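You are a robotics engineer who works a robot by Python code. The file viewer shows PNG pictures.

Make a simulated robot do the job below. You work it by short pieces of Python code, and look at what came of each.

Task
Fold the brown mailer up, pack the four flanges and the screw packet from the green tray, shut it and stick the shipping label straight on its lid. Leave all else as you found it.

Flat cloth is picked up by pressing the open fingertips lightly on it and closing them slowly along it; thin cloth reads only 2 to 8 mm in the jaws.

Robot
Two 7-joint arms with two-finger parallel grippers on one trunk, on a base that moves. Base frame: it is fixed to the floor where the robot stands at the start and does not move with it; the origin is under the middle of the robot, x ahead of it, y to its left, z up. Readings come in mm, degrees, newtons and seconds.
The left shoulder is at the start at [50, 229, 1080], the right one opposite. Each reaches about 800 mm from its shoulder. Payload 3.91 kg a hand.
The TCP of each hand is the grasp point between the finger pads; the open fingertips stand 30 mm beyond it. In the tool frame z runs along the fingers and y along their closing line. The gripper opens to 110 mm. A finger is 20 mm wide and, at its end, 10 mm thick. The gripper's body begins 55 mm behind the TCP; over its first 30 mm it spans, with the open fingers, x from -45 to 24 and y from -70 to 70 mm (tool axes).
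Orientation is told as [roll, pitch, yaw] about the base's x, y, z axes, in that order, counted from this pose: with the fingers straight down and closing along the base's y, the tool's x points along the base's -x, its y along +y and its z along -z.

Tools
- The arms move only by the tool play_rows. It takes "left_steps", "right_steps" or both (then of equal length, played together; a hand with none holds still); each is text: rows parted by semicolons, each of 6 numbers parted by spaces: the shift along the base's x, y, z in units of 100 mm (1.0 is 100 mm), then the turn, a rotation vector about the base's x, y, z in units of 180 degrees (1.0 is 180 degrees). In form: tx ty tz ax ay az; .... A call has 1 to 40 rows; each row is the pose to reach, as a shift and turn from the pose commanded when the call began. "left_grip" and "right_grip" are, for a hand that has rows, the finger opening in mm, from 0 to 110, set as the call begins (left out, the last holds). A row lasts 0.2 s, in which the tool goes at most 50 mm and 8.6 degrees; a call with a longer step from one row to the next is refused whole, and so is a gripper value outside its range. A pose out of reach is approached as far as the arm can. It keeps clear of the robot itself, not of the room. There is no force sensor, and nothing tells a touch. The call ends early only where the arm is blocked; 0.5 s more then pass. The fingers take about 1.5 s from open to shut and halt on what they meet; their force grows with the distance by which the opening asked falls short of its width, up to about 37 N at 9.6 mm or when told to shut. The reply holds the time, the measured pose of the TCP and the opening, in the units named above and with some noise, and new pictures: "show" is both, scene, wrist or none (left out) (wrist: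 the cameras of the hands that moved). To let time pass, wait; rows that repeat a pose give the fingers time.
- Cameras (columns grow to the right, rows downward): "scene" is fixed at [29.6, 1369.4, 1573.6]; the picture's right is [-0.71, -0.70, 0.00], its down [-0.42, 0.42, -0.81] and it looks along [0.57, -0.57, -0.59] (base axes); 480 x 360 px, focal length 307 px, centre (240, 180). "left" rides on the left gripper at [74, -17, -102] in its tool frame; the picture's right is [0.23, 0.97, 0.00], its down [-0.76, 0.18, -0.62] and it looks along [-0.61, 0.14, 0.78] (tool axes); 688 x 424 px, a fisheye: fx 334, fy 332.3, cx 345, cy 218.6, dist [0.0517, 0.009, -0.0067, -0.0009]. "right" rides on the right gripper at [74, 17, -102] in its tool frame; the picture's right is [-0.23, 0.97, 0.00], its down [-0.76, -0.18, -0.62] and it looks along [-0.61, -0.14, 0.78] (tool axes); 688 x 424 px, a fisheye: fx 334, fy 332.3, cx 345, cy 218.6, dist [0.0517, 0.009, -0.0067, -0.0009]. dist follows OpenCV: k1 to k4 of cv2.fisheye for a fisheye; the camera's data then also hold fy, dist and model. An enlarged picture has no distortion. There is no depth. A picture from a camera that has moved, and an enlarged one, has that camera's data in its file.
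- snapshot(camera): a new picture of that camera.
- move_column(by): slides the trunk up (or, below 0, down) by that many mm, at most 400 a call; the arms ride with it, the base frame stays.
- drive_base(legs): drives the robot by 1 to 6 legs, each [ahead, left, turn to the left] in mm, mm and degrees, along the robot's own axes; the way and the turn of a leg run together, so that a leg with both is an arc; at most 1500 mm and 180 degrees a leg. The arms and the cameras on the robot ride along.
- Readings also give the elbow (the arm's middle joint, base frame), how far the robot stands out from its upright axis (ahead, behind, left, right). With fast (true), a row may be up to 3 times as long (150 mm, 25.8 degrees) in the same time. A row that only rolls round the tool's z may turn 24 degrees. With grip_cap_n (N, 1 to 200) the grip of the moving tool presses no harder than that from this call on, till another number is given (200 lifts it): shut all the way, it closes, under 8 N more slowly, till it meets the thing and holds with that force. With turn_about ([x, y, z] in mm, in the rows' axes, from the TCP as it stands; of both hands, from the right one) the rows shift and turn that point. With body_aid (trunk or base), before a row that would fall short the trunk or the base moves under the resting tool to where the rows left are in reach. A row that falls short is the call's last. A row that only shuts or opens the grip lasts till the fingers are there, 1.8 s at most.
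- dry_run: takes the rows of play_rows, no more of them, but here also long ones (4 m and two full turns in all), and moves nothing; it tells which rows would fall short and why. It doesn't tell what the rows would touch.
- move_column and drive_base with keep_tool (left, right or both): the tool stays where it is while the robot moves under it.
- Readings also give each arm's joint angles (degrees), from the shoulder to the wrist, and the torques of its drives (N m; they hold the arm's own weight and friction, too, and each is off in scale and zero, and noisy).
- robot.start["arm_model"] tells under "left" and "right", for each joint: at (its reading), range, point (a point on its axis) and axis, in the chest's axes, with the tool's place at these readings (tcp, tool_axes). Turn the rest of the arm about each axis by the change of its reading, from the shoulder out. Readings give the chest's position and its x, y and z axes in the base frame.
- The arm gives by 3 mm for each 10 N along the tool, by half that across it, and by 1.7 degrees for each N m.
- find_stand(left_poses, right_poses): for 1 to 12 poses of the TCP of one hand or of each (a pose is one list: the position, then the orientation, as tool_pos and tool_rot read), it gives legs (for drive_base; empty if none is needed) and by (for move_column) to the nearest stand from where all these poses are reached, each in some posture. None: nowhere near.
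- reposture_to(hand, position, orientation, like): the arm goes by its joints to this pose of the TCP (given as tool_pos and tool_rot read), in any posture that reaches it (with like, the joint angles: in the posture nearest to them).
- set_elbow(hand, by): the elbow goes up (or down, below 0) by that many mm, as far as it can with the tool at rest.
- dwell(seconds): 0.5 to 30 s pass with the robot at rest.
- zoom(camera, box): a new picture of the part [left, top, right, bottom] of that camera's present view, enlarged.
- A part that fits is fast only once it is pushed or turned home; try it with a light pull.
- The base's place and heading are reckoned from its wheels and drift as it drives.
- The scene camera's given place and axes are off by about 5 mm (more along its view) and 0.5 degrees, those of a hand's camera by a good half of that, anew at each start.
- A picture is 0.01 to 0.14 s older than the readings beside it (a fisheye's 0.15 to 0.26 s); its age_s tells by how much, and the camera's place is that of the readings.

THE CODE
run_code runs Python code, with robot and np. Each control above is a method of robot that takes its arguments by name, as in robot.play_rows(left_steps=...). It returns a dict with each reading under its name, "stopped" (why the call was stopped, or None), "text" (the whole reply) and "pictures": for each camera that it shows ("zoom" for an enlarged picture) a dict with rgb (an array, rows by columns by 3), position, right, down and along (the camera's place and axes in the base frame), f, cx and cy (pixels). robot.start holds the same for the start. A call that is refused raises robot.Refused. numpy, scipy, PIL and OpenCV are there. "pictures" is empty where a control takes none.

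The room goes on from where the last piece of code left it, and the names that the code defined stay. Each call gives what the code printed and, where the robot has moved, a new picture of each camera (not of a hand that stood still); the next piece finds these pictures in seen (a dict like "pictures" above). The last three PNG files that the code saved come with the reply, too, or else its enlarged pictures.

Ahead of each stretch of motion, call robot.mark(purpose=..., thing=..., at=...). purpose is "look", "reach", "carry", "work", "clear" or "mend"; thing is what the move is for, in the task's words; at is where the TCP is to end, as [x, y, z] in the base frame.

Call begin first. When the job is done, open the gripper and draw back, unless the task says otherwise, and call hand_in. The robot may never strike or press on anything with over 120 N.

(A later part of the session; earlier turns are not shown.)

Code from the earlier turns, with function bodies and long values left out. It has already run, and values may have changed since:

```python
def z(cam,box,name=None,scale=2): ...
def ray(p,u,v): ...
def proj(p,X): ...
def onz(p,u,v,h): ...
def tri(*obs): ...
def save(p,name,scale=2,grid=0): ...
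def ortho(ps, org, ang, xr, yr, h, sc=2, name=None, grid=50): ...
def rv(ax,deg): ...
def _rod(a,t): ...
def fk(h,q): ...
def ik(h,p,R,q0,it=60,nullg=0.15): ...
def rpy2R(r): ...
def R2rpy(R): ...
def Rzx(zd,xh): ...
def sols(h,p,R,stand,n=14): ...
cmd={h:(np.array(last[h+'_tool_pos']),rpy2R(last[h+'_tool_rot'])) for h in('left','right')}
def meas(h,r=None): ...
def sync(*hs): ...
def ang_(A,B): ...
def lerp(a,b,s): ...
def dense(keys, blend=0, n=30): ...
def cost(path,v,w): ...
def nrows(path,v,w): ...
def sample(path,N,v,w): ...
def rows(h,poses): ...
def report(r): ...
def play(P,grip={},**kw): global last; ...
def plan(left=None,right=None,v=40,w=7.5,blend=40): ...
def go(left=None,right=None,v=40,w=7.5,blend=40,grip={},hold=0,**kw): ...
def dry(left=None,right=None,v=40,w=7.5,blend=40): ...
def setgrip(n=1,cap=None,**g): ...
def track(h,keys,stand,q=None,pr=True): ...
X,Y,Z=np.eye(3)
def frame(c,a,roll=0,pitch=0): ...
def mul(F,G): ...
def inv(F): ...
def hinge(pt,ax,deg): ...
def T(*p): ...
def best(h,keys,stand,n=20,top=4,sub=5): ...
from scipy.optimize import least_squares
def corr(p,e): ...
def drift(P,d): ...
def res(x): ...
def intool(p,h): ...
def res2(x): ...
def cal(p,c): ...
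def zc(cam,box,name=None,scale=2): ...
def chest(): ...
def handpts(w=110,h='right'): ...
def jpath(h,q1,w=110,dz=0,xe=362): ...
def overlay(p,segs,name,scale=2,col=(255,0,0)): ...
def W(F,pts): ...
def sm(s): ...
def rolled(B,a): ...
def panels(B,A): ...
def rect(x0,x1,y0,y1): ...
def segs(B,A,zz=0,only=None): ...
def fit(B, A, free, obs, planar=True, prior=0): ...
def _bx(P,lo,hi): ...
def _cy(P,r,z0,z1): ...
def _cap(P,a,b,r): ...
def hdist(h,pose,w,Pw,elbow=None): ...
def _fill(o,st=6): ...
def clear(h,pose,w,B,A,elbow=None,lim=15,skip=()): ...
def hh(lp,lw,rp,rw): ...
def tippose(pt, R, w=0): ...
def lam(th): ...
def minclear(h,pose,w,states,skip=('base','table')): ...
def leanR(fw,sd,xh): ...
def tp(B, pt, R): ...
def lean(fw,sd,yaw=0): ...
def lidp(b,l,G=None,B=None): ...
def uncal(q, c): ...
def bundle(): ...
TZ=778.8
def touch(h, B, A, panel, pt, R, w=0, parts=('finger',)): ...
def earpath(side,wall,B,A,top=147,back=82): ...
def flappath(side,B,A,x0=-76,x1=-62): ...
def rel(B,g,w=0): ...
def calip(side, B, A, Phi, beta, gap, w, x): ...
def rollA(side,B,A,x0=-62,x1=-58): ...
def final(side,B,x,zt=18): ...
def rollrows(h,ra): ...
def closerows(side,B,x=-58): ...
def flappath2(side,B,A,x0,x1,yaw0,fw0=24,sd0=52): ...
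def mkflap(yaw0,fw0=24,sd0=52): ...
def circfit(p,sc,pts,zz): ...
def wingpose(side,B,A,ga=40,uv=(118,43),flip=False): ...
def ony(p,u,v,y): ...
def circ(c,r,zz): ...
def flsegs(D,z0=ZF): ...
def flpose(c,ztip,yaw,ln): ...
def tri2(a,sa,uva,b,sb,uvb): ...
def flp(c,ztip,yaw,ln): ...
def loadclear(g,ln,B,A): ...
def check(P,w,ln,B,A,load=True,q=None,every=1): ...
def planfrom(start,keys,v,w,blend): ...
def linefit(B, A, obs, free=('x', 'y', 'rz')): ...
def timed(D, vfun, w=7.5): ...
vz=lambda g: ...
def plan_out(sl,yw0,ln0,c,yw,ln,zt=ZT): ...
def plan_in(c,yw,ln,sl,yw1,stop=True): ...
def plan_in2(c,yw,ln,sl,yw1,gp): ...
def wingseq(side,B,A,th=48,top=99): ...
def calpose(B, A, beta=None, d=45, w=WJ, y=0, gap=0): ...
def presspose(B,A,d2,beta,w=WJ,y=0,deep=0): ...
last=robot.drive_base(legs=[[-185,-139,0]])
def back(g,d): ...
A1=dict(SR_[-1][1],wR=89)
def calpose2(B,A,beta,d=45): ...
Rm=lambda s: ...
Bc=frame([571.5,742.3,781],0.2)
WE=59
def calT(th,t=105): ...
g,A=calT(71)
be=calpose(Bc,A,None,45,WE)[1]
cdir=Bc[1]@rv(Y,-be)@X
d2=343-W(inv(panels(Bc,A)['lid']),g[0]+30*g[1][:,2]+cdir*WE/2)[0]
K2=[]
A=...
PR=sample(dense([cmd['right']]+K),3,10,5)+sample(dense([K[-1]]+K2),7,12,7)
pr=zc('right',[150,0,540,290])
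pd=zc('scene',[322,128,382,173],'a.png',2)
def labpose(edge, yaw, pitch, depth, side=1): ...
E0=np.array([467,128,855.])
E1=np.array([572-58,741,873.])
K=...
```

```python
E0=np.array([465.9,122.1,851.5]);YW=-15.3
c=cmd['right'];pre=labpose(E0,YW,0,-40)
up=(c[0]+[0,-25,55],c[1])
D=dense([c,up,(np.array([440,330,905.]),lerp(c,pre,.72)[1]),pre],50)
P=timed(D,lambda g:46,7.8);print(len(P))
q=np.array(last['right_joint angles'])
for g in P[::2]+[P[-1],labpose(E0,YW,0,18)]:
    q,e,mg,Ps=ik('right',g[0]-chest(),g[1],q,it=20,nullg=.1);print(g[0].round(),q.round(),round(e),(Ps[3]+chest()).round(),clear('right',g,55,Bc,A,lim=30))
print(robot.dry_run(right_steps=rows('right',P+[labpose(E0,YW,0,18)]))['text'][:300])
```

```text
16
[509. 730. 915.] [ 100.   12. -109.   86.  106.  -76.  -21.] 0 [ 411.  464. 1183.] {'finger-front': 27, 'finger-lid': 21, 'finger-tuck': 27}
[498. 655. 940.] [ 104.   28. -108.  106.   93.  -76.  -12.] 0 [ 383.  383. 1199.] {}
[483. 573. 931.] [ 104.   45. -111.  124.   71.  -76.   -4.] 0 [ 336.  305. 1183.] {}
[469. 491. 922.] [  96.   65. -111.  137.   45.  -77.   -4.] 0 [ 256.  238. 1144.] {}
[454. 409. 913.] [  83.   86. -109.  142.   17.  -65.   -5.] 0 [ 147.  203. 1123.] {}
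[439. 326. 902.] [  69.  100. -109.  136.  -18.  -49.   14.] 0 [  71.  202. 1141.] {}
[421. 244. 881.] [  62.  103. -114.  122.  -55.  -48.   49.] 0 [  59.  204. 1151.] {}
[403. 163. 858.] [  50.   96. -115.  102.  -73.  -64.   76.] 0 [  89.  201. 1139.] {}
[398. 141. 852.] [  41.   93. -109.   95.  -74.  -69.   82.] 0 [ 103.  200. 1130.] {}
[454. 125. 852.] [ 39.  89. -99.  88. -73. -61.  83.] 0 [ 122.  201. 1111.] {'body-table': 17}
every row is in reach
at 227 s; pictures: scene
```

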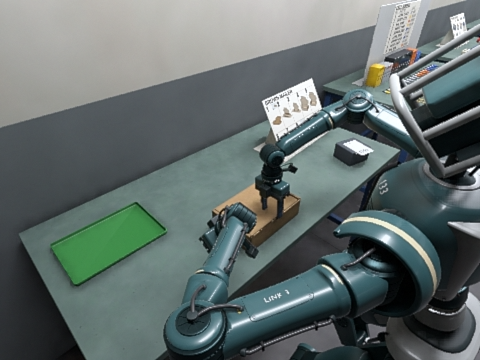

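```python
D=dense([c,up,(np.array([470,340,915.]),lerp(c,pre,.70)[1]),(pre[0]+[0,50,12],lerp(c,pre,.95)[1]),pre],50)
P=timed(D,lambda g:46,7.8)
# keep clear of the dispenser
DP=np.array([[x,y,zz] for x in np.arange(0,140,8) for y in np.arange(-60,61,8) for zz in(0,-20,-40)],float);DP=W(frame(E0,YW),DP)
print(min(min(d.min() for d in hdist('right',g,40,DP).values()) for g in D[::4]))
r=robot.dry_run(right_steps=rows('right',P));print(len(P),r['text'][:100])
if 'every row' in r['text']:
    robot.mark(purpose='reach',thing='shipping label on its dispenser',at=[round(float(x)) for x in labpose(E0,YW,0,18)[0]])
    play({'right':P[:3]})if 0 else None
    play({'right':P+[P[-1]]},{'right':30})
    ps=zc('scene',[205,170,305,245],'b.png',2)
    pr=zc('right',[200,20,490,270],'c.png',1)
    pl=zc('left',[0,0,330,260],'a.png',1)
```

```text
40.842860635461136
16 every row is in reach
t 231.1 stopped None
  left [ 501.3 1005.9  929.4] err [ 1.3  0.9 -0.6] 0.4deg w 18.2 q [  89   71 -100  130   49  -66   70]
  right [397.8 141.  851.5] err [-0.6  0.4  0. ] 0.1deg w 30.5 q [  66   93 -134   94  -75  -69   82]
at 231 s; pictures: scene, right, b.png, c.png, a.png
```

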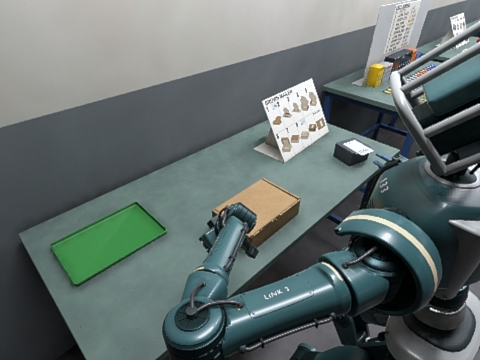

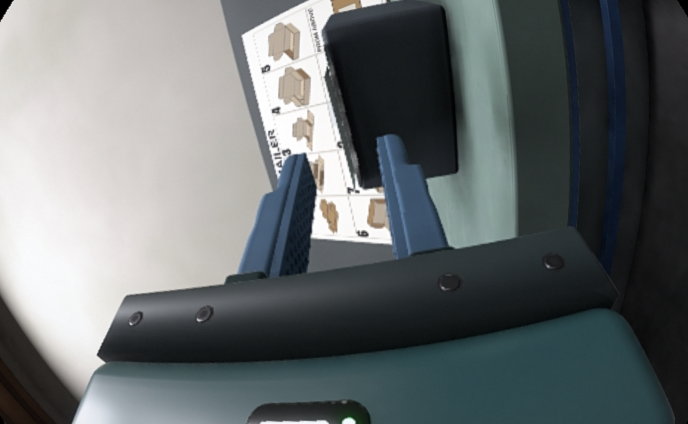

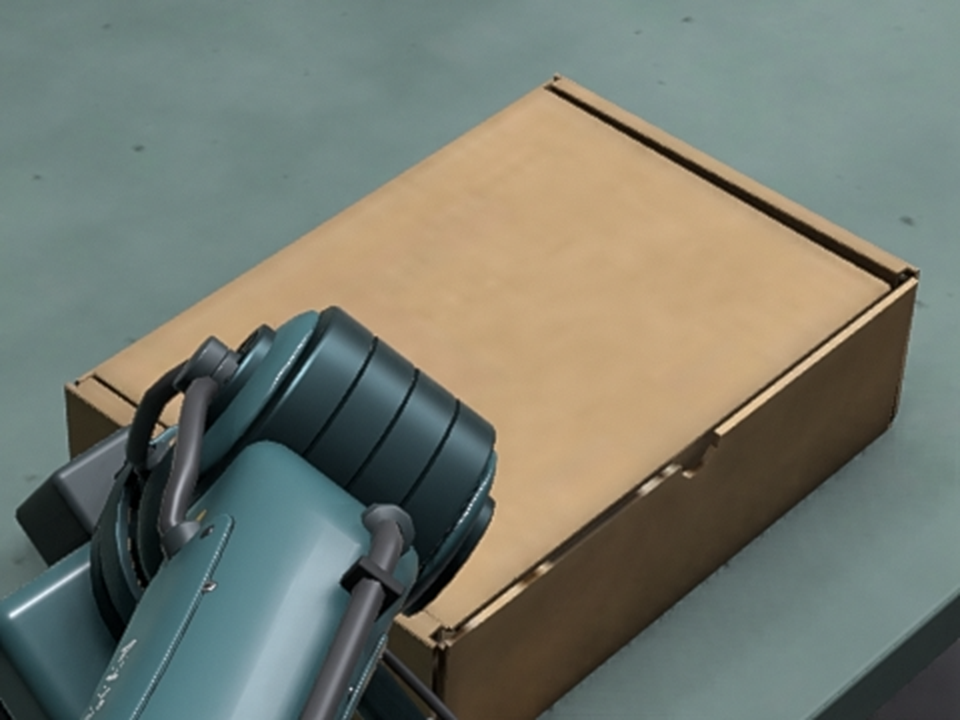

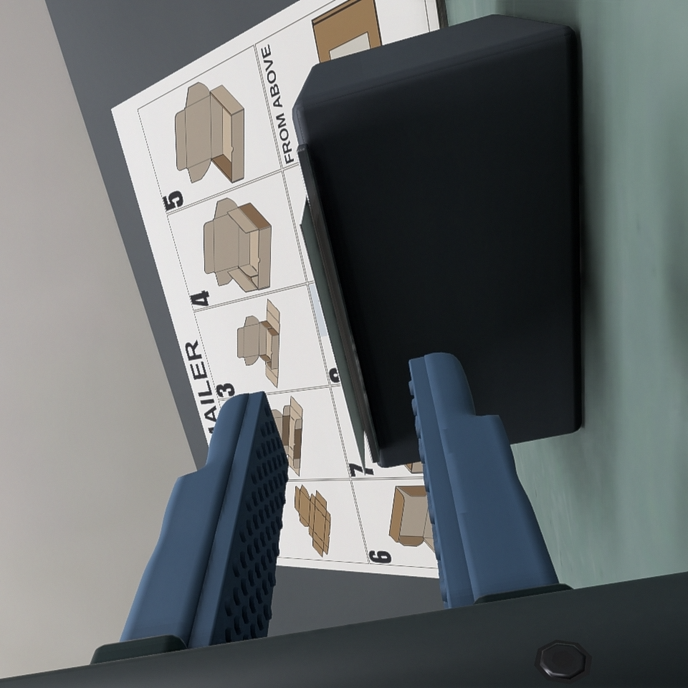

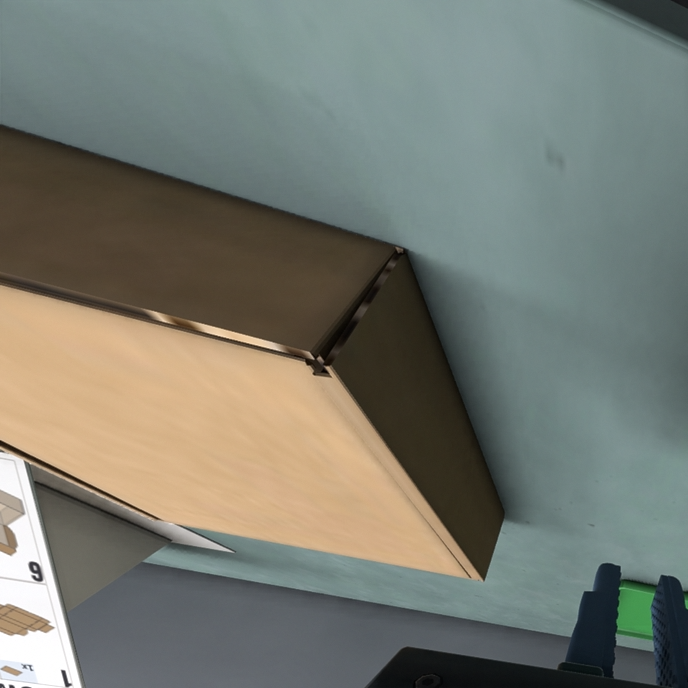

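```python
pr2=zc('right',[310,70,375,200]);
pd=zc('scene',[322,128,382,173],'a.png',2)
print(tri2(pr,1,(300,224),pd,2,(827,365)),tri2(pr,1,(363,461),pd,2,(638,436)))
print('foot',onz(pr,579,30,TZ),onz(pr,581,429,TZ), onz(pr,579,30,TZ+2))
Lb=np.array([[456.2,85,851.5],[475.6,159.2,851.5],[586.8,128.1,851.5],[566.5,53.9,851.5],[456.2,85,851.5]])
overlay(pr2,[Lb],'c.png',1.3)
pc=zc('scene',[292,108,332,148],'b.png',2)
```

```text
(array([453.9,  92. , 855.6]), np.float64(0.2)) (array([475. , 160.1, 853.9]), np.float64(3.2))
foot [493.13  62.   778.8 ] [528.47 179.68 778.8 ] [485.47  63.3  780.8 ]
at 231 s; pictures: a.png, c.png, b.png
```

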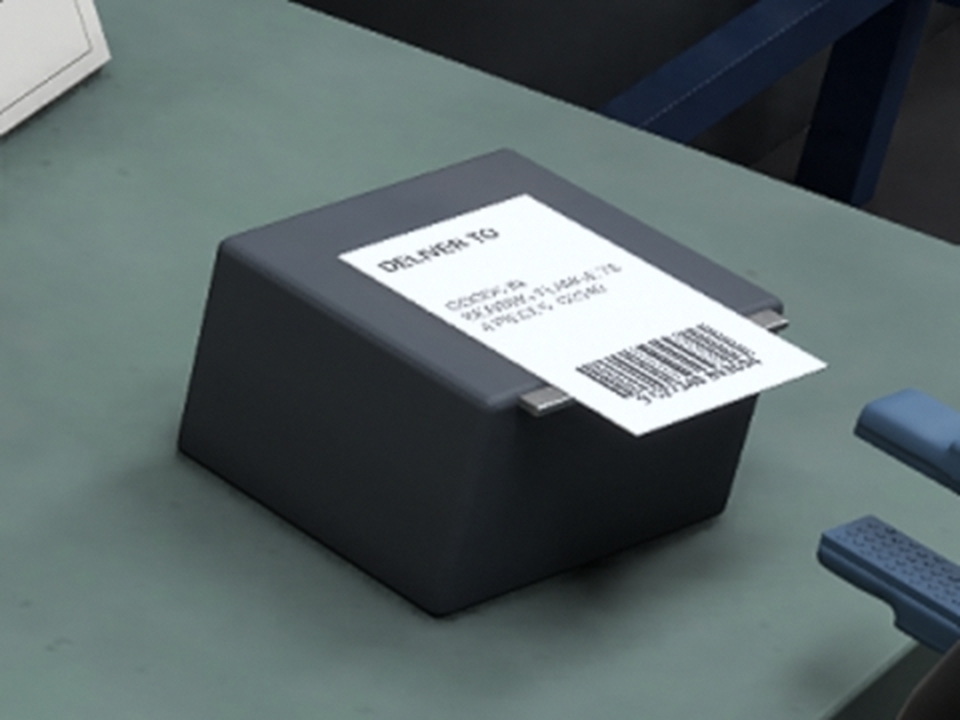

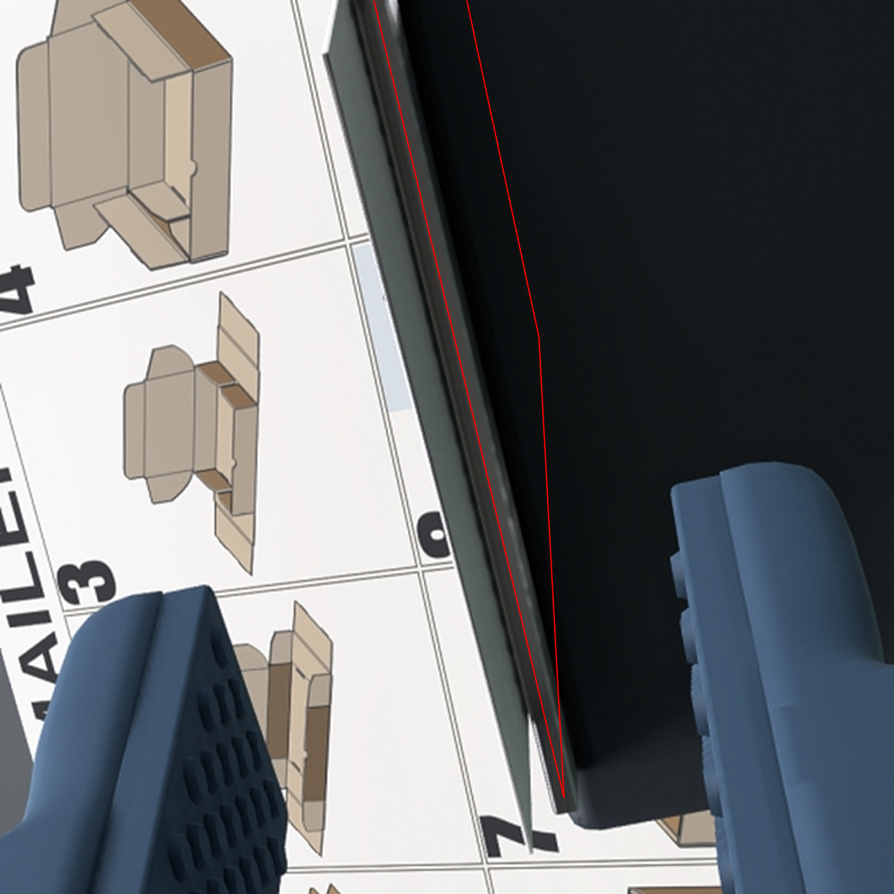

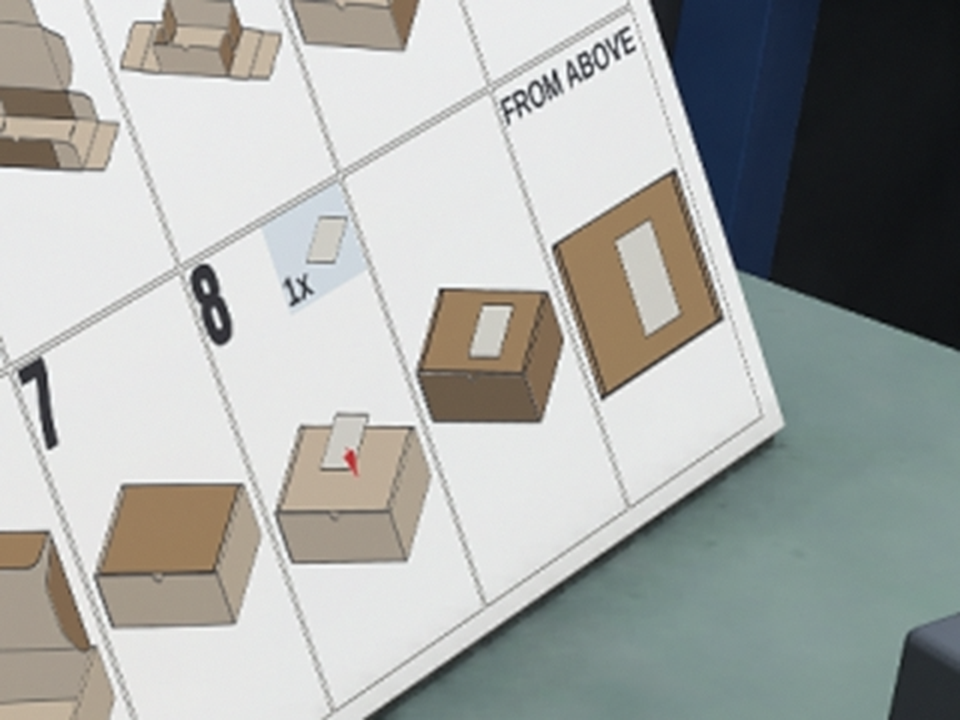

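```python
t=meas('right');w=last['right_width']
for nm,pt,uv in(('low near',[-10,w/2,30],(819,540)),('low far',[10,w/2,30],(868,518)),('up near',[-10,-w/2,30],(854,431))):
    Pw=W(t,pt);print(nm,Pw.round(1),onz(pd,uv[0]/2,uv[1]/2,Pw[2]).round(1))
# right camera alone: two corners 76.7 apart, level, along the known edge direction
oA,dA=ray(pr2,326/1.3,54/1.3);oB,dB=ray(pr2,531/1.3,852/1.3)
s=least_squares(lambda x:(oB+x[1]*dB)-(oA+x[0]*dA)-rv(Z,-14.8)@[0,76.7,0],[180,200]);print(oA+s.x[0]*dA,oB+s.x[1]*dB,s.fun)
for zz in(855.5,):print([onz(pd,u/2,v/2,zz)[:2].round(1).tolist() for u,v in[(827,365),(638,436),(338,256),(526,194)]])
```

```text
low near [429.4 142.7 836.3] [423.4 148.9 836.3]
low far [424.1 123.4 836.3] [419.1 128.5 836.3]
up near [429.3 142.7 866.8] [425.8 140.5 866.8]
[461.63  91.79 856.44] [481.24 165.94 856.3 ] [ 0.02 -0.   -0.14]
[[453.9, 92.1], [473.1, 166.0], [583.7, 135.0], [563.5, 61.2]]
at 231 s; pictures: none, as the robot has not moved
```

```python
E0=np.array([470.3,127.6,856.2]);g=labpose(E0,YW,0,20)
go(right=[g],v=22)
setgrip(n=1,cap=25,right=0)
print(last['right_width'])
pd1=zc('scene',[322,128,382,173],'a.png',2)
robot.mark(purpose='carry',thing='shipping label, to the lid of the mailer',at=[504,741,875])
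dirv=rv(Z,YW)@X
go(right=[(g[0]-12*dirv+[0,0,22],g[1]),(g[0]-20*dirv+[0,15,50],g[1])],v=16,blend=10,hold=1)
pd2=zc('scene',[322,118,392,170],'b.png',2)
pr=zc('right',[200,20,490,270],'c.png',1)
```

```text
t 232.7 stopped None
  left [ 501.3 1006.   929.4] err [ 1.3  1.  -0.6] 0.4deg w 18.2 q [  89   71 -100  130   49  -66   70]
  right [460.6 129.4 855. ] err [-0.1 -0.8 -1.2] 0.1deg w 30.5 q [  68   87 -129   88  -71  -62   82]
t 237.8 stopped None
  left [ 501.3 1006.   929.4] err [ 1.3  1.  -0.6] 0.4deg w 18.2 q [  89   71 -100  130   49  -66   70]
  right [460.5 129.4 855. ] err [-0.2 -0.8 -1.2] 0.1deg w 0.0 q [  68   87 -129   88  -71  -62   82]
0.0
t 239.9 stopped None
  left [ 501.3 1005.9  929.4] err [ 1.3  0.9 -0.6] 0.4deg w 18.2 q [  89   71 -100  130   49  -66   70]
  right [441.5 151.8 905.3] err [ 0.1  1.3 -0.9] 0.1deg w 0.0 q [  71   99 -123  102  -73  -54   74]
at 240 s; pictures: scene, right, a.png, b.png, c.png
```

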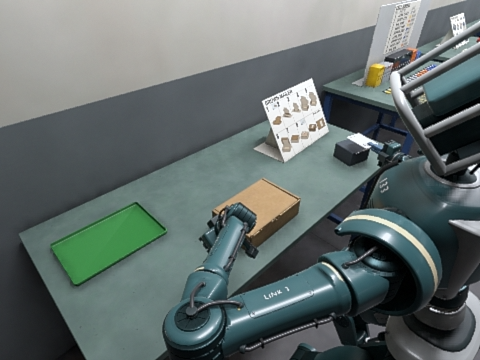

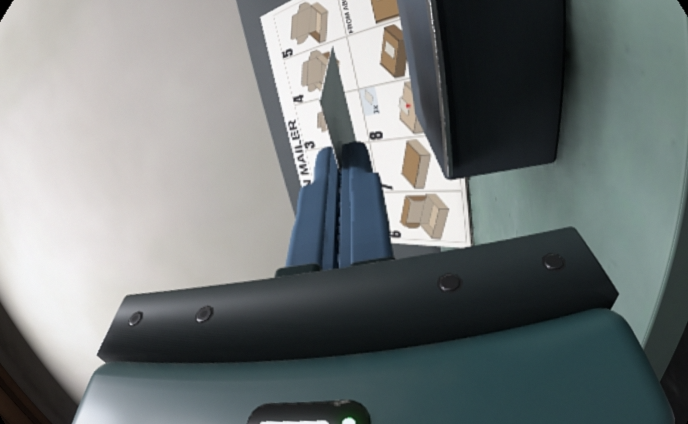

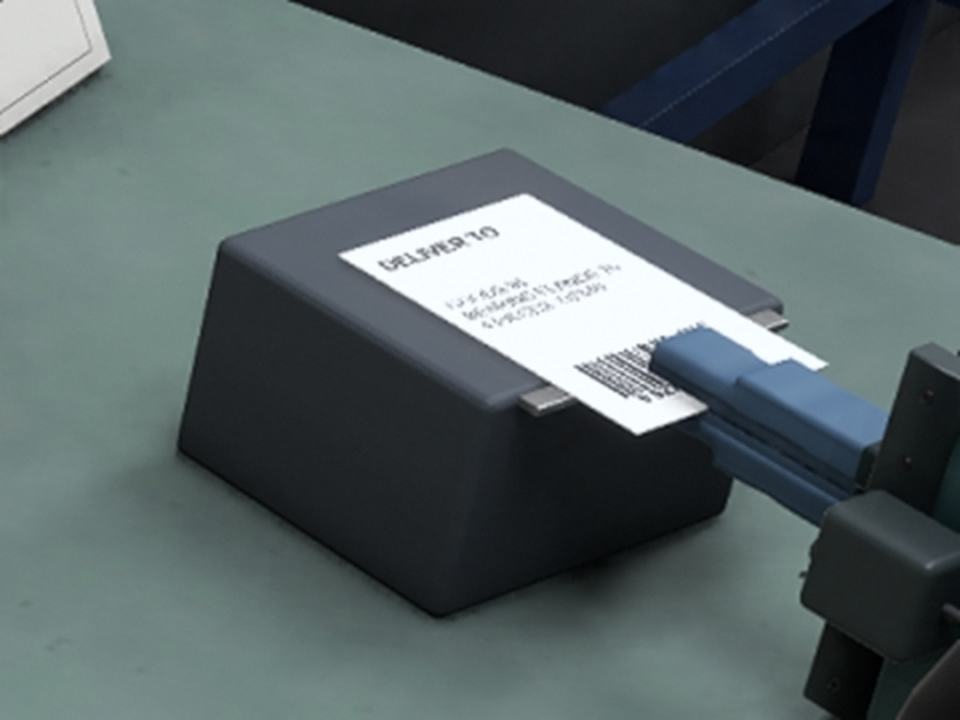

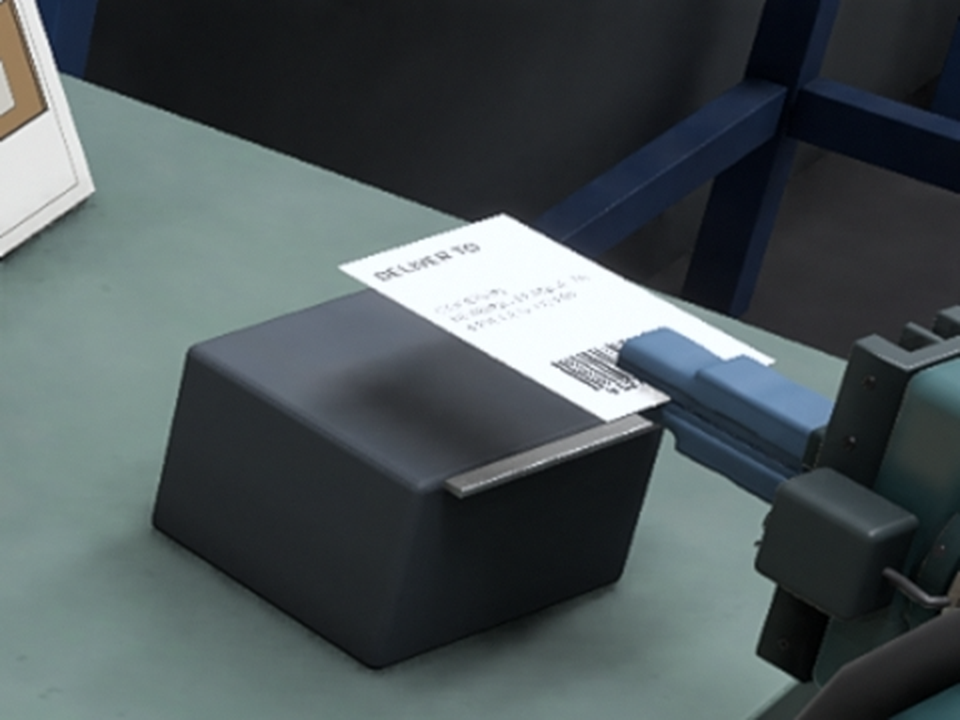

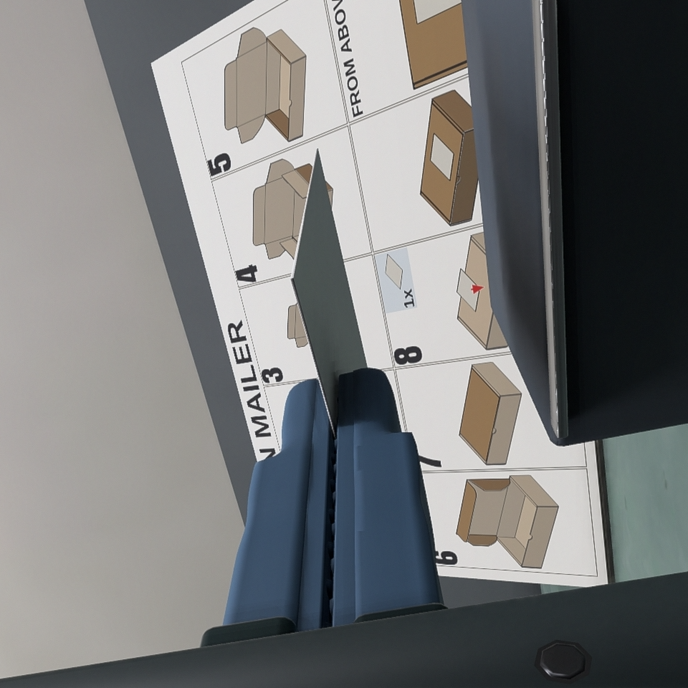

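```python
Bc=frame([572.3,740.5,781],0.2);Ac=dict(A1,t=89,l=92,wL=89,wR=89,f=88.5);ZL=859.0
def labat(cx,cy,yaw,ph,zfar,dp=20,L=115):
    # right-hand pose that puts the label's far edge at height zfar, its middle (once flat) at cx,cy
    far=np.array([cx,cy,zfar])+rv(Z,yaw)@[L/2,0,0];zt=rv(Z,yaw)@rv(Y,ph)@X;xt=rv(Z,yaw)@(-Y);R=np.c_[xt,np.cross(zt,xt),zt]
    return (far-(L-dp+30)*zt,R)
hov=labat(574,740.5,.2,8,ZL+14)
c=cmd['right']
DRr=dense([c,(np.array([490,400,925.]),lerp(c,hov,.45)[1]),(hov[0]+[0,-70,20],hov[1]),hov],60)
PR=timed(DRr,lambda g:42,7)
Lh=flpose([624,740.5],ZL+62,0,8);cl=cmd['left']
DL=dense([cl,(np.array([570,880,965.]),lerp(cl,Lh,.6)[1]),Lh],50);PL=sample(DL,len(PR),40,7)
print(len(PR),min(hh(a,40,b,0) for a,b in zip(PL,PR)),clear('right',hov,0,Bc,Ac,lim=30),min(min(clear('right',b,0,Bc,Ac,lim=60).values() or [60]) for b in PR),min(min(clear('left',a,40,Bc,Ac,lim=60).values() or [60]) for a in PL))
fin=labat(574,740.5,.2,8,ZL);print(clear('right',fin,0,Bc,Ac,lim=30),hh(flpose([624,740.5],ZL,0,8),40,fin,0))
r=robot.dry_run(left_steps=rows('left',PL),right_steps=rows('right',PR));print(r['text'][:300])
```

```text
16 75 {'finger-front': 19, 'finger-lid': 18, 'finger-tuck': 21} 18 60
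{'finger-front': 6, 'body-front': 29, 'finger-lid': 4, 'finger-tuck': 7} 58
every row is in reach
at 240 s; pictures: scene
```

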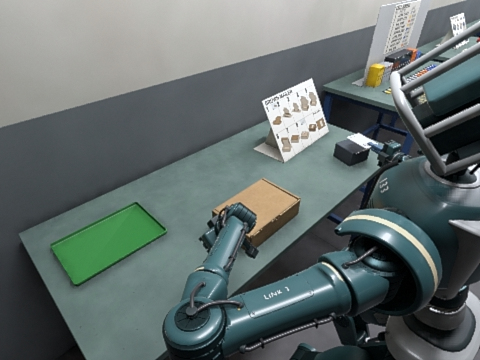

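```python
play({'left':PL+[PL[-1]],'right':PR+[PR[-1]]},{'left':44})
pl=zc('left',[120,0,570,270],'a.png',1)
ps=zc('scene',[205,170,305,245],'b.png',2)
pr=zc('right',[200,0,560,300],'c.png',1)
```

```text
t 243.6 stopped None
  left [619.  739.1 949. ] err [-0.8 -1.4 -1.7] 0.0deg w 44.4 q [ 90   6 -91  65  84 -85  58]
  right [507.4 740.6 887.8] err [-0.3  0.3 -2.6] 0.3deg w 0.0 q [  60   15 -106  110  -26 -101   12]
at 244 s; pictures: scene, right, left, a.png, b.png, c.png
```

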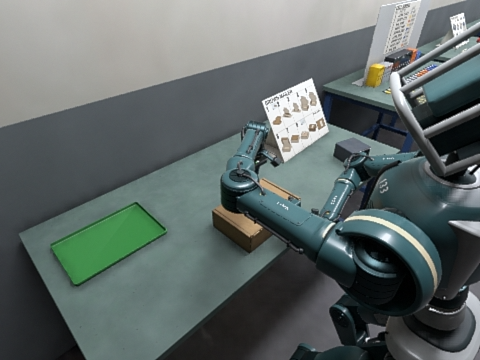

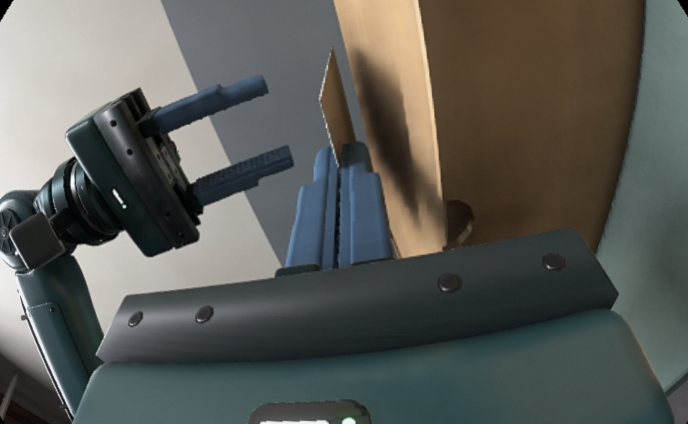

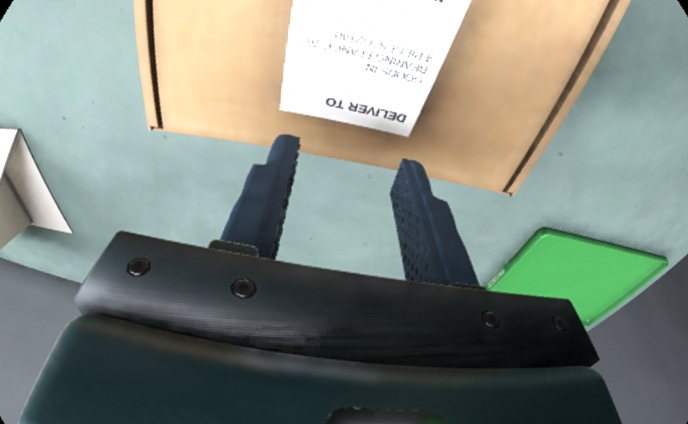

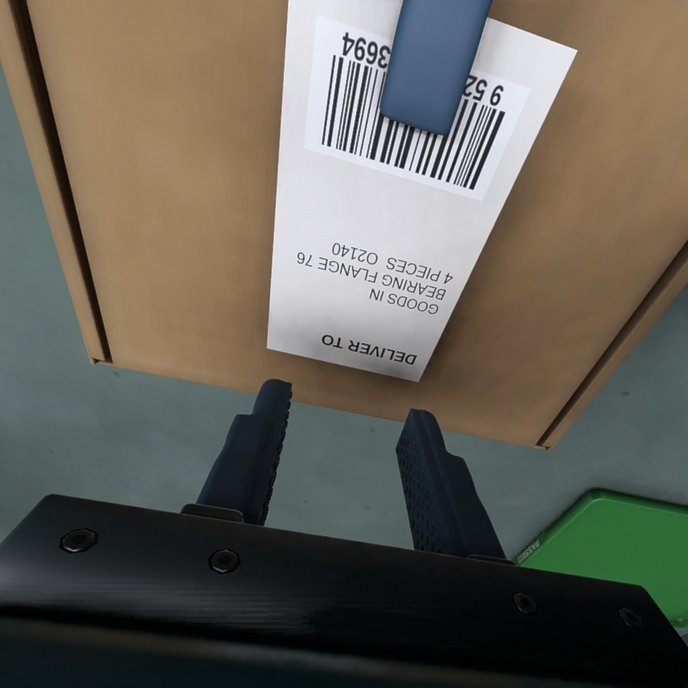

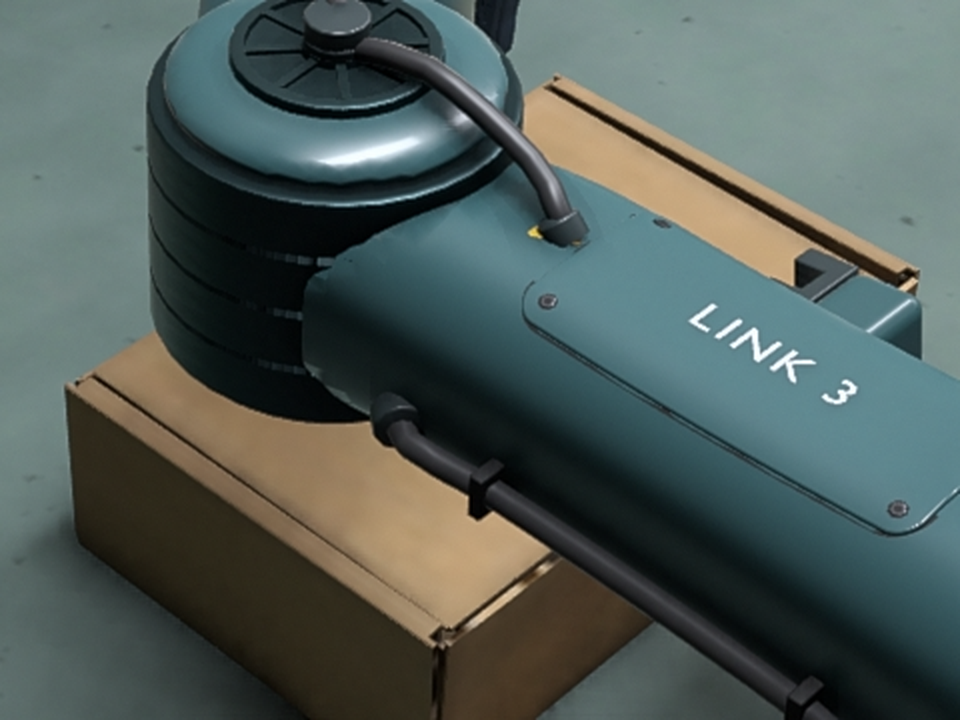

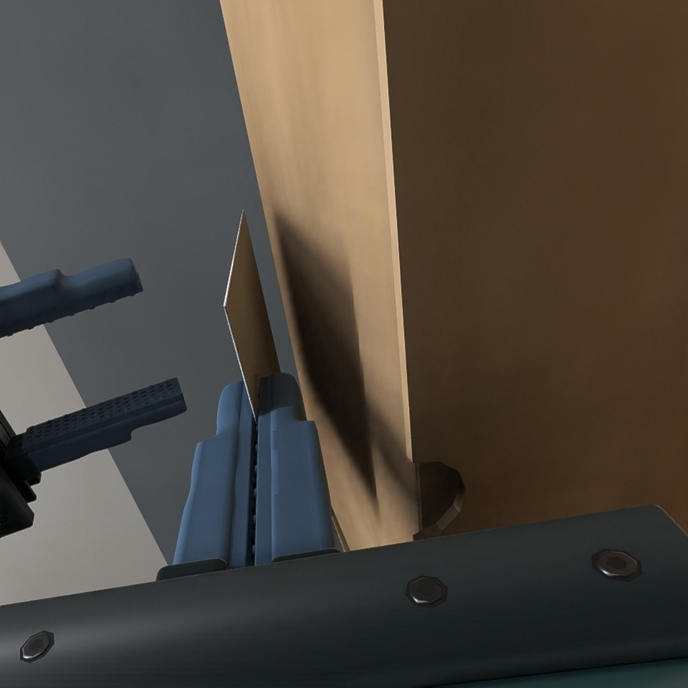

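```python
pw=zc('left',[20,0,660,200])
print('far right',tri2(pl,1,(267,349),pr,1,(244,209)))
t=meas('right');n=t[1][:,1]
def onplane(p,u,v,p0,n):
    o,d=ray(p,u,v);return o+d*((p0-o)@n)/(d@n)
for dz in(0,2):
  C=[onplane(pl,u,v,t[0]+[0,0,dz],n) for u,v in[(267,349),(419,381),(578,50),(289,0)]];print(np.round(C,1))
  print('width',np.linalg.norm(C[0]-C[1]),'len',np.linalg.norm(C[2]-C[1]),'yaw L',np.degrees(np.arctan2(*(C[1]-C[2])[1::-1])),'yaw R',np.degrees(np.arctan2(*(C[0]-C[3])[1::-1])),'far edge',np.degrees(np.arctan2(-(C[1]-C[0])[0],(C[1]-C[0])[1])))
for zz in(859,861):
  E=[onz(pl,u,v,zz) for u,v in[(113,367),(536,447),(33,0),(688,240)]];print(np.round(E,1))
  print('back yaw',np.degrees(np.arctan2(-(E[1]-E[0])[0],(E[1]-E[0])[1])),'R',np.degrees(np.arctan2(*(E[0]-E[2])[1::-1])),'L',np.degrees(np.arctan2(*(E[1]-E[3])[1::-1])))
im=ortho([pw,pl],[0,0],0,(460,690),(590,890),860,sc=3.3,name='a.png',grid=20)
# lid height and front wall from the right camera
print('back edge',[ (lambda o,d:(o+d*(663.5-o[0])/d[0]).round(1))(*ray(pr,u,v)) for u,v in[(221,5),(292,365)]])
print('wall top',[ (lambda o,d:(o+d*(479.5-o[0])/d[0]).round(1))(*ray(pr,u,v)) for u,v in[(384,5),(412,455)]])
print('far corner by R',onplane(pr,244,209,t[0],t[1][:,1]),onplane(pr,224,306,t[0],t[1][:,1]))
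```

```text
far right (array([627.9, 701.9, 871.9]), np.float64(3.6))
[[628.9 700.1 871. ]
 [627.4 776.5 871.5]
 [514.4 775.9 886.9]
 [523.  699.8 885.5]]
width 76.41101160608841 len 113.99125399423309 yaw L 0.28464976520045765 yaw R 0.16242662480229617 far edge 1.1593318945013582
[[627.7 700.3 873.2]
 [626.1 775.8 873.6]
 [514.7 775.2 888.9]
 [523.1 700.  887.5]]
width 75.43251357702542 len 112.5315138989341 yaw L 0.28464976520046464 yaw R 0.1624266248023792 far edge 1.1593318945013489
[[666.6 617.6 859. ]
 [660.6 867.3 859. ]
 [538.6 619.6 859. ]
 [546.3 862.  859. ]]
back yaw 1.379131375956973 R -0.9260031063872063 L 2.6558147714760225
[[665.2 618.7 861. ]
 [659.2 865.7 861. ]
 [538.5 620.8 861. ]
 [546.1 860.5 861. ]]
back yaw 1.3791313759569654 R -0.9260031063871846 L 2.6558147714760376
back edge [array([663.5, 641.7, 860.6]), array([663.5, 790. , 862.6])]
wall top [array([479.5, 665. , 859.8]), array([479.5, 729. , 859.6])]
far corner by R [624.13 703.12 871.7 ] [510.82 701.99 887.22]
at 244 s; pictures: a.png
```

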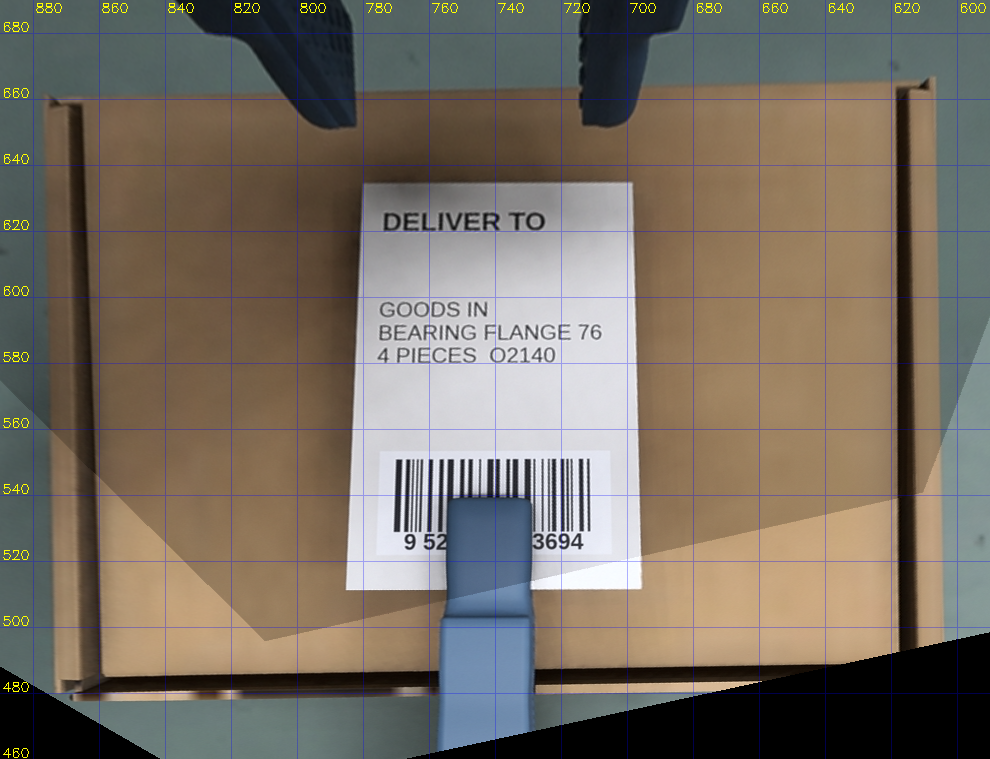

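```python
fin=labat(574+4,740.5+2.8,.9,8,861.5)
mid=labat(574+4,740.5+2.8,.9,8,867)
Ld=flpose([625,741.5],863,.9,8)
PL=sample(dense([cmd['left'],Ld]),5,16,7);PR=[mid,fin,fin,fin,fin]
robot.mark(purpose='carry',thing='shipping label, far edge onto the lid',at=[round(float(x)) for x in fin[0]])
play({'left':PL+[PL[-1]],'right':PR+[fin]})
pl=zc('left',[120,0,570,270])
pw=zc('left',[20,0,660,200])
im=ortho([pw,pl],[0,0],0,(460,690),(590,890),860.5,sc=3.3,name='a.png',grid=20)
pr=zc('right',[260,10,460,230],'c.png',1)
```

```text
t 244.9 stopped None
  left [621.3 741.5 894.4] err [0.5 0.1 1.7] 0.3deg w 44.4 q [ 86   6 -94  63  81 -80  59]
  right [512.6 741.7 877.4] err [ 0.9 -0.6 -1.5] 0.3deg w 0.0 q [  60   14 -107  107  -26  -99   14]
at 245 s; pictures: scene, right, left, a.png, c.png
```

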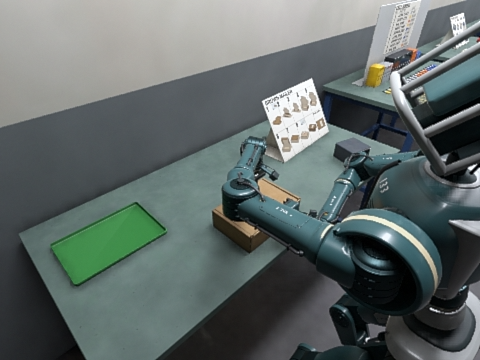

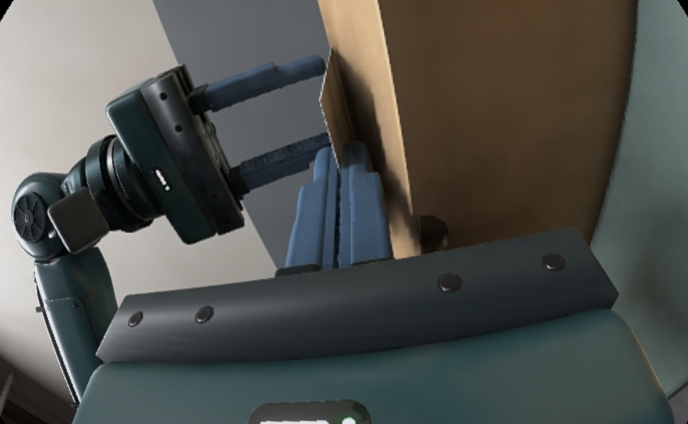

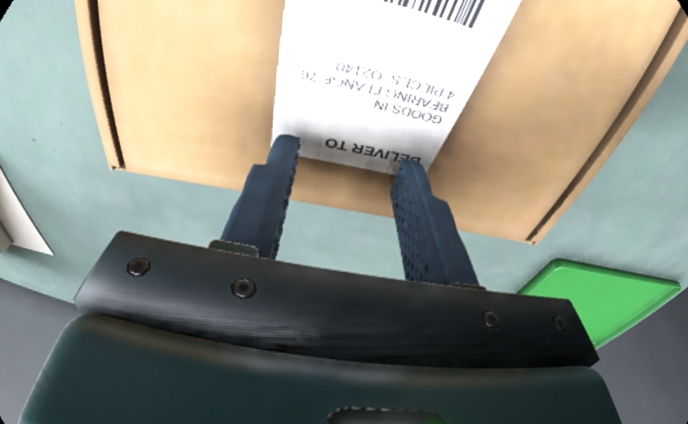

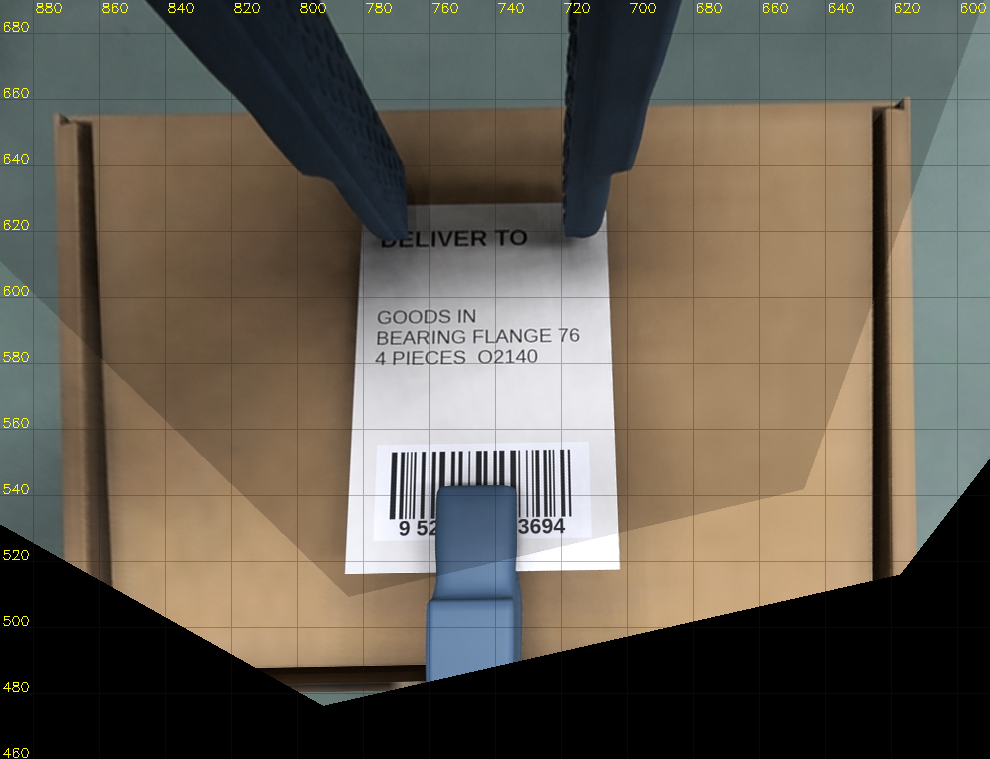

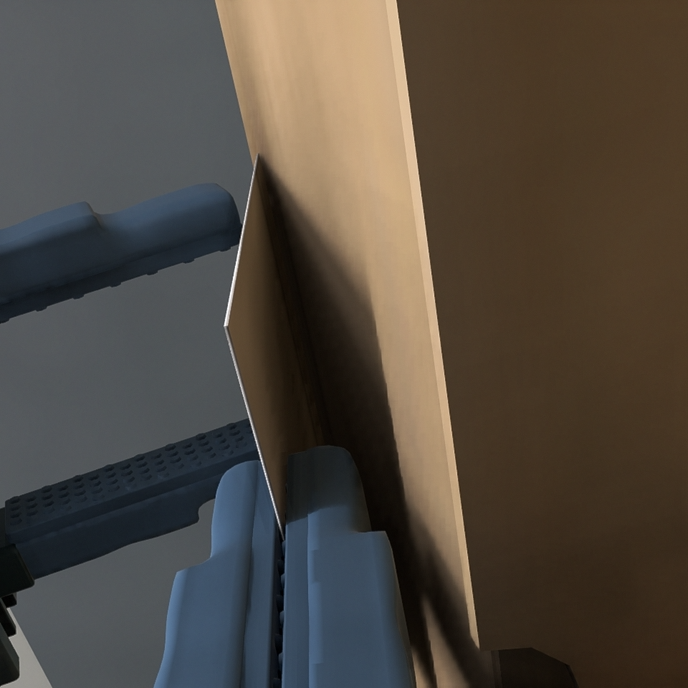

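```python
print(last['left_joint torques'])
last=robot.dwell(seconds=0.5);report(last);print(last['left_joint torques'])
pl=zc('left',[120,0,570,270])
pw=zc('left',[20,0,660,200])
im=ortho([pw,pl],[0,0],0,(460,690),(590,890),860.5,sc=3.3,name='a.png',grid=20)
pr=zc('right',[295,35,375,115],'c.png',1)
pz=zc('left',[255,110,335,190],'b.png',1)
```

```text
[13.47, -0.24, 4.63, -1.82, -0.08, 0.12, -0.11]
t 245.4 stopped None
  left [621.3 741.5 894.3] err [0.5 0.1 1.6] 0.4deg w 44.4 q [ 86   6 -94  63  81 -80  59]
  right [512.6 741.7 877.4] err [ 0.9 -0.6 -1.5] 0.2deg w 0.0 q [  60   14 -107  107  -26  -99   14]
[13.7, -0.23, 4.47, -1.58, -0.07, 0.1, -0.11]
at 245 s; pictures: scene, a.png, c.png, b.png
```

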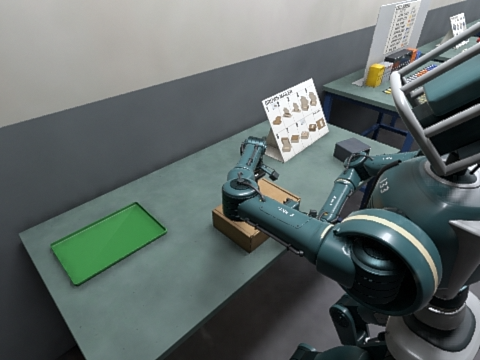

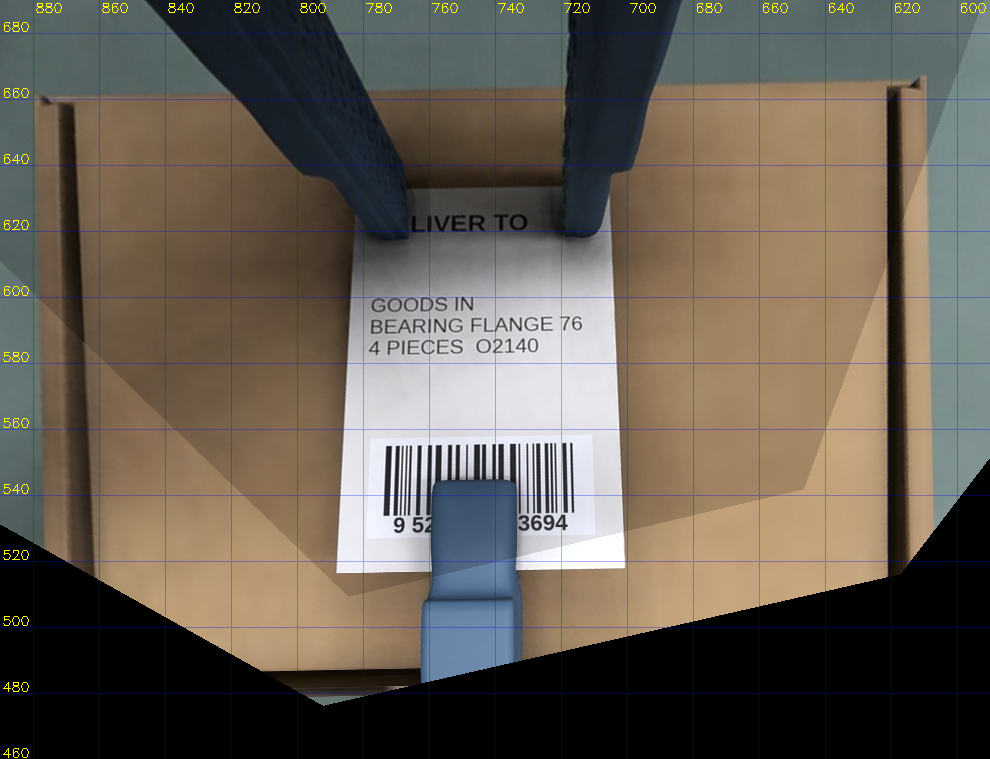

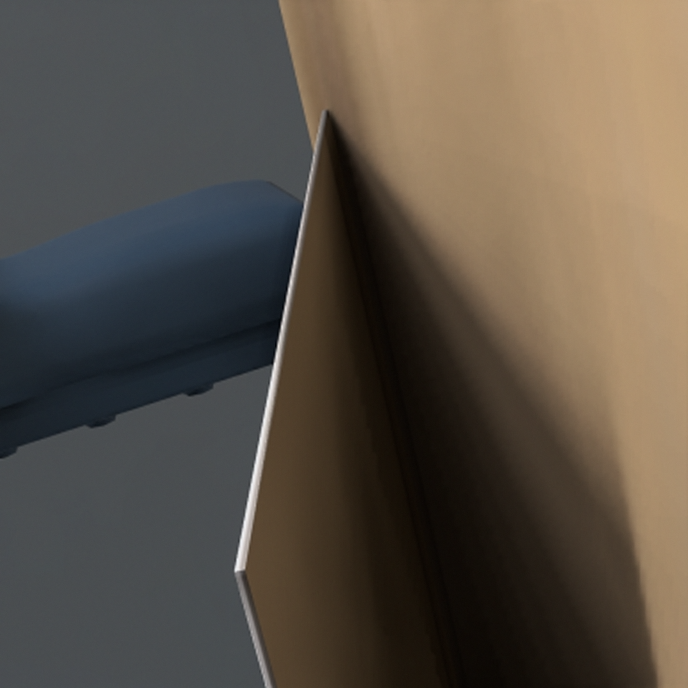

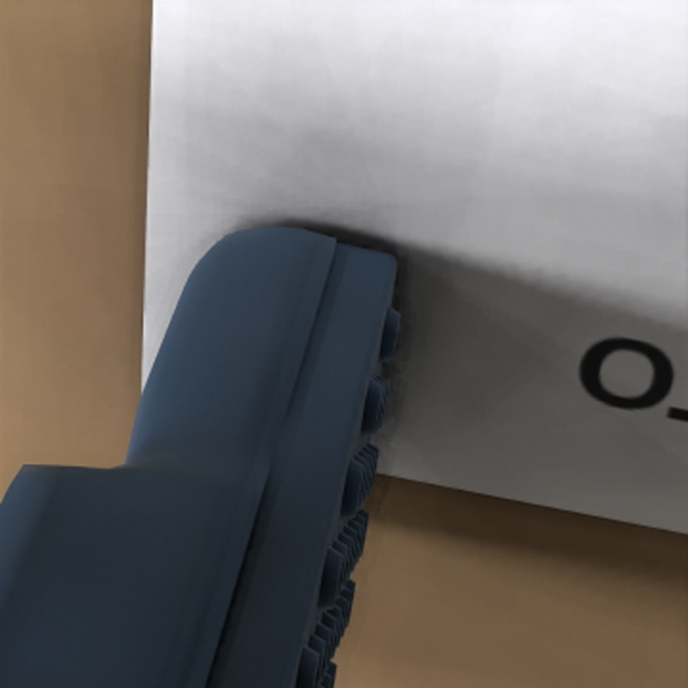

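```python
robot.mark(purpose='clear',thing='shipping label',at=[420,640,905])
sh=lambda g,v:(g[0]+np.array(v,float),g[1])
dx=rv(Z,.9)@X
PR=[sh(fin,[0,0,2.5]),sh(fin,[0,0,3]),sh(fin,[0,0,3])]+[sh(fin,-d*dx+[0,0,3+d*.03]) for d in(5,13,23,35,52,72,86,92)]
PL=[sh(Ld,[0,0,-1.3])]*5+[sh(Ld,[0,0,-2])]+[sh(Ld,[0,0,-3.2])]*5
play({'left':PL,'right':PR},{'right':7})
pl=zc('left',[120,0,570,270])
pw=zc('left',[20,0,660,200])
im=ortho([pw,pl],[0,0],0,(460,690),(590,890),860.5,sc=3.3,name='a.png',grid=20)
pr=zc('right',[260,40,460,260],'c.png',1)
```

```text
t 248.0 stopped None
  left [621.3 742.8 891.3] err [0.5 1.4 1.8] 0.3deg w 44.4 q [ 85   6 -94  63  81 -79  59]
  right [419.  741.3 885.3] err [-0.7  0.5  0.6] 0.4deg w 7.9 q [  47   14 -106  119  -41 -110    3]
at 248 s; pictures: scene, right, left, a.png, c.png
```

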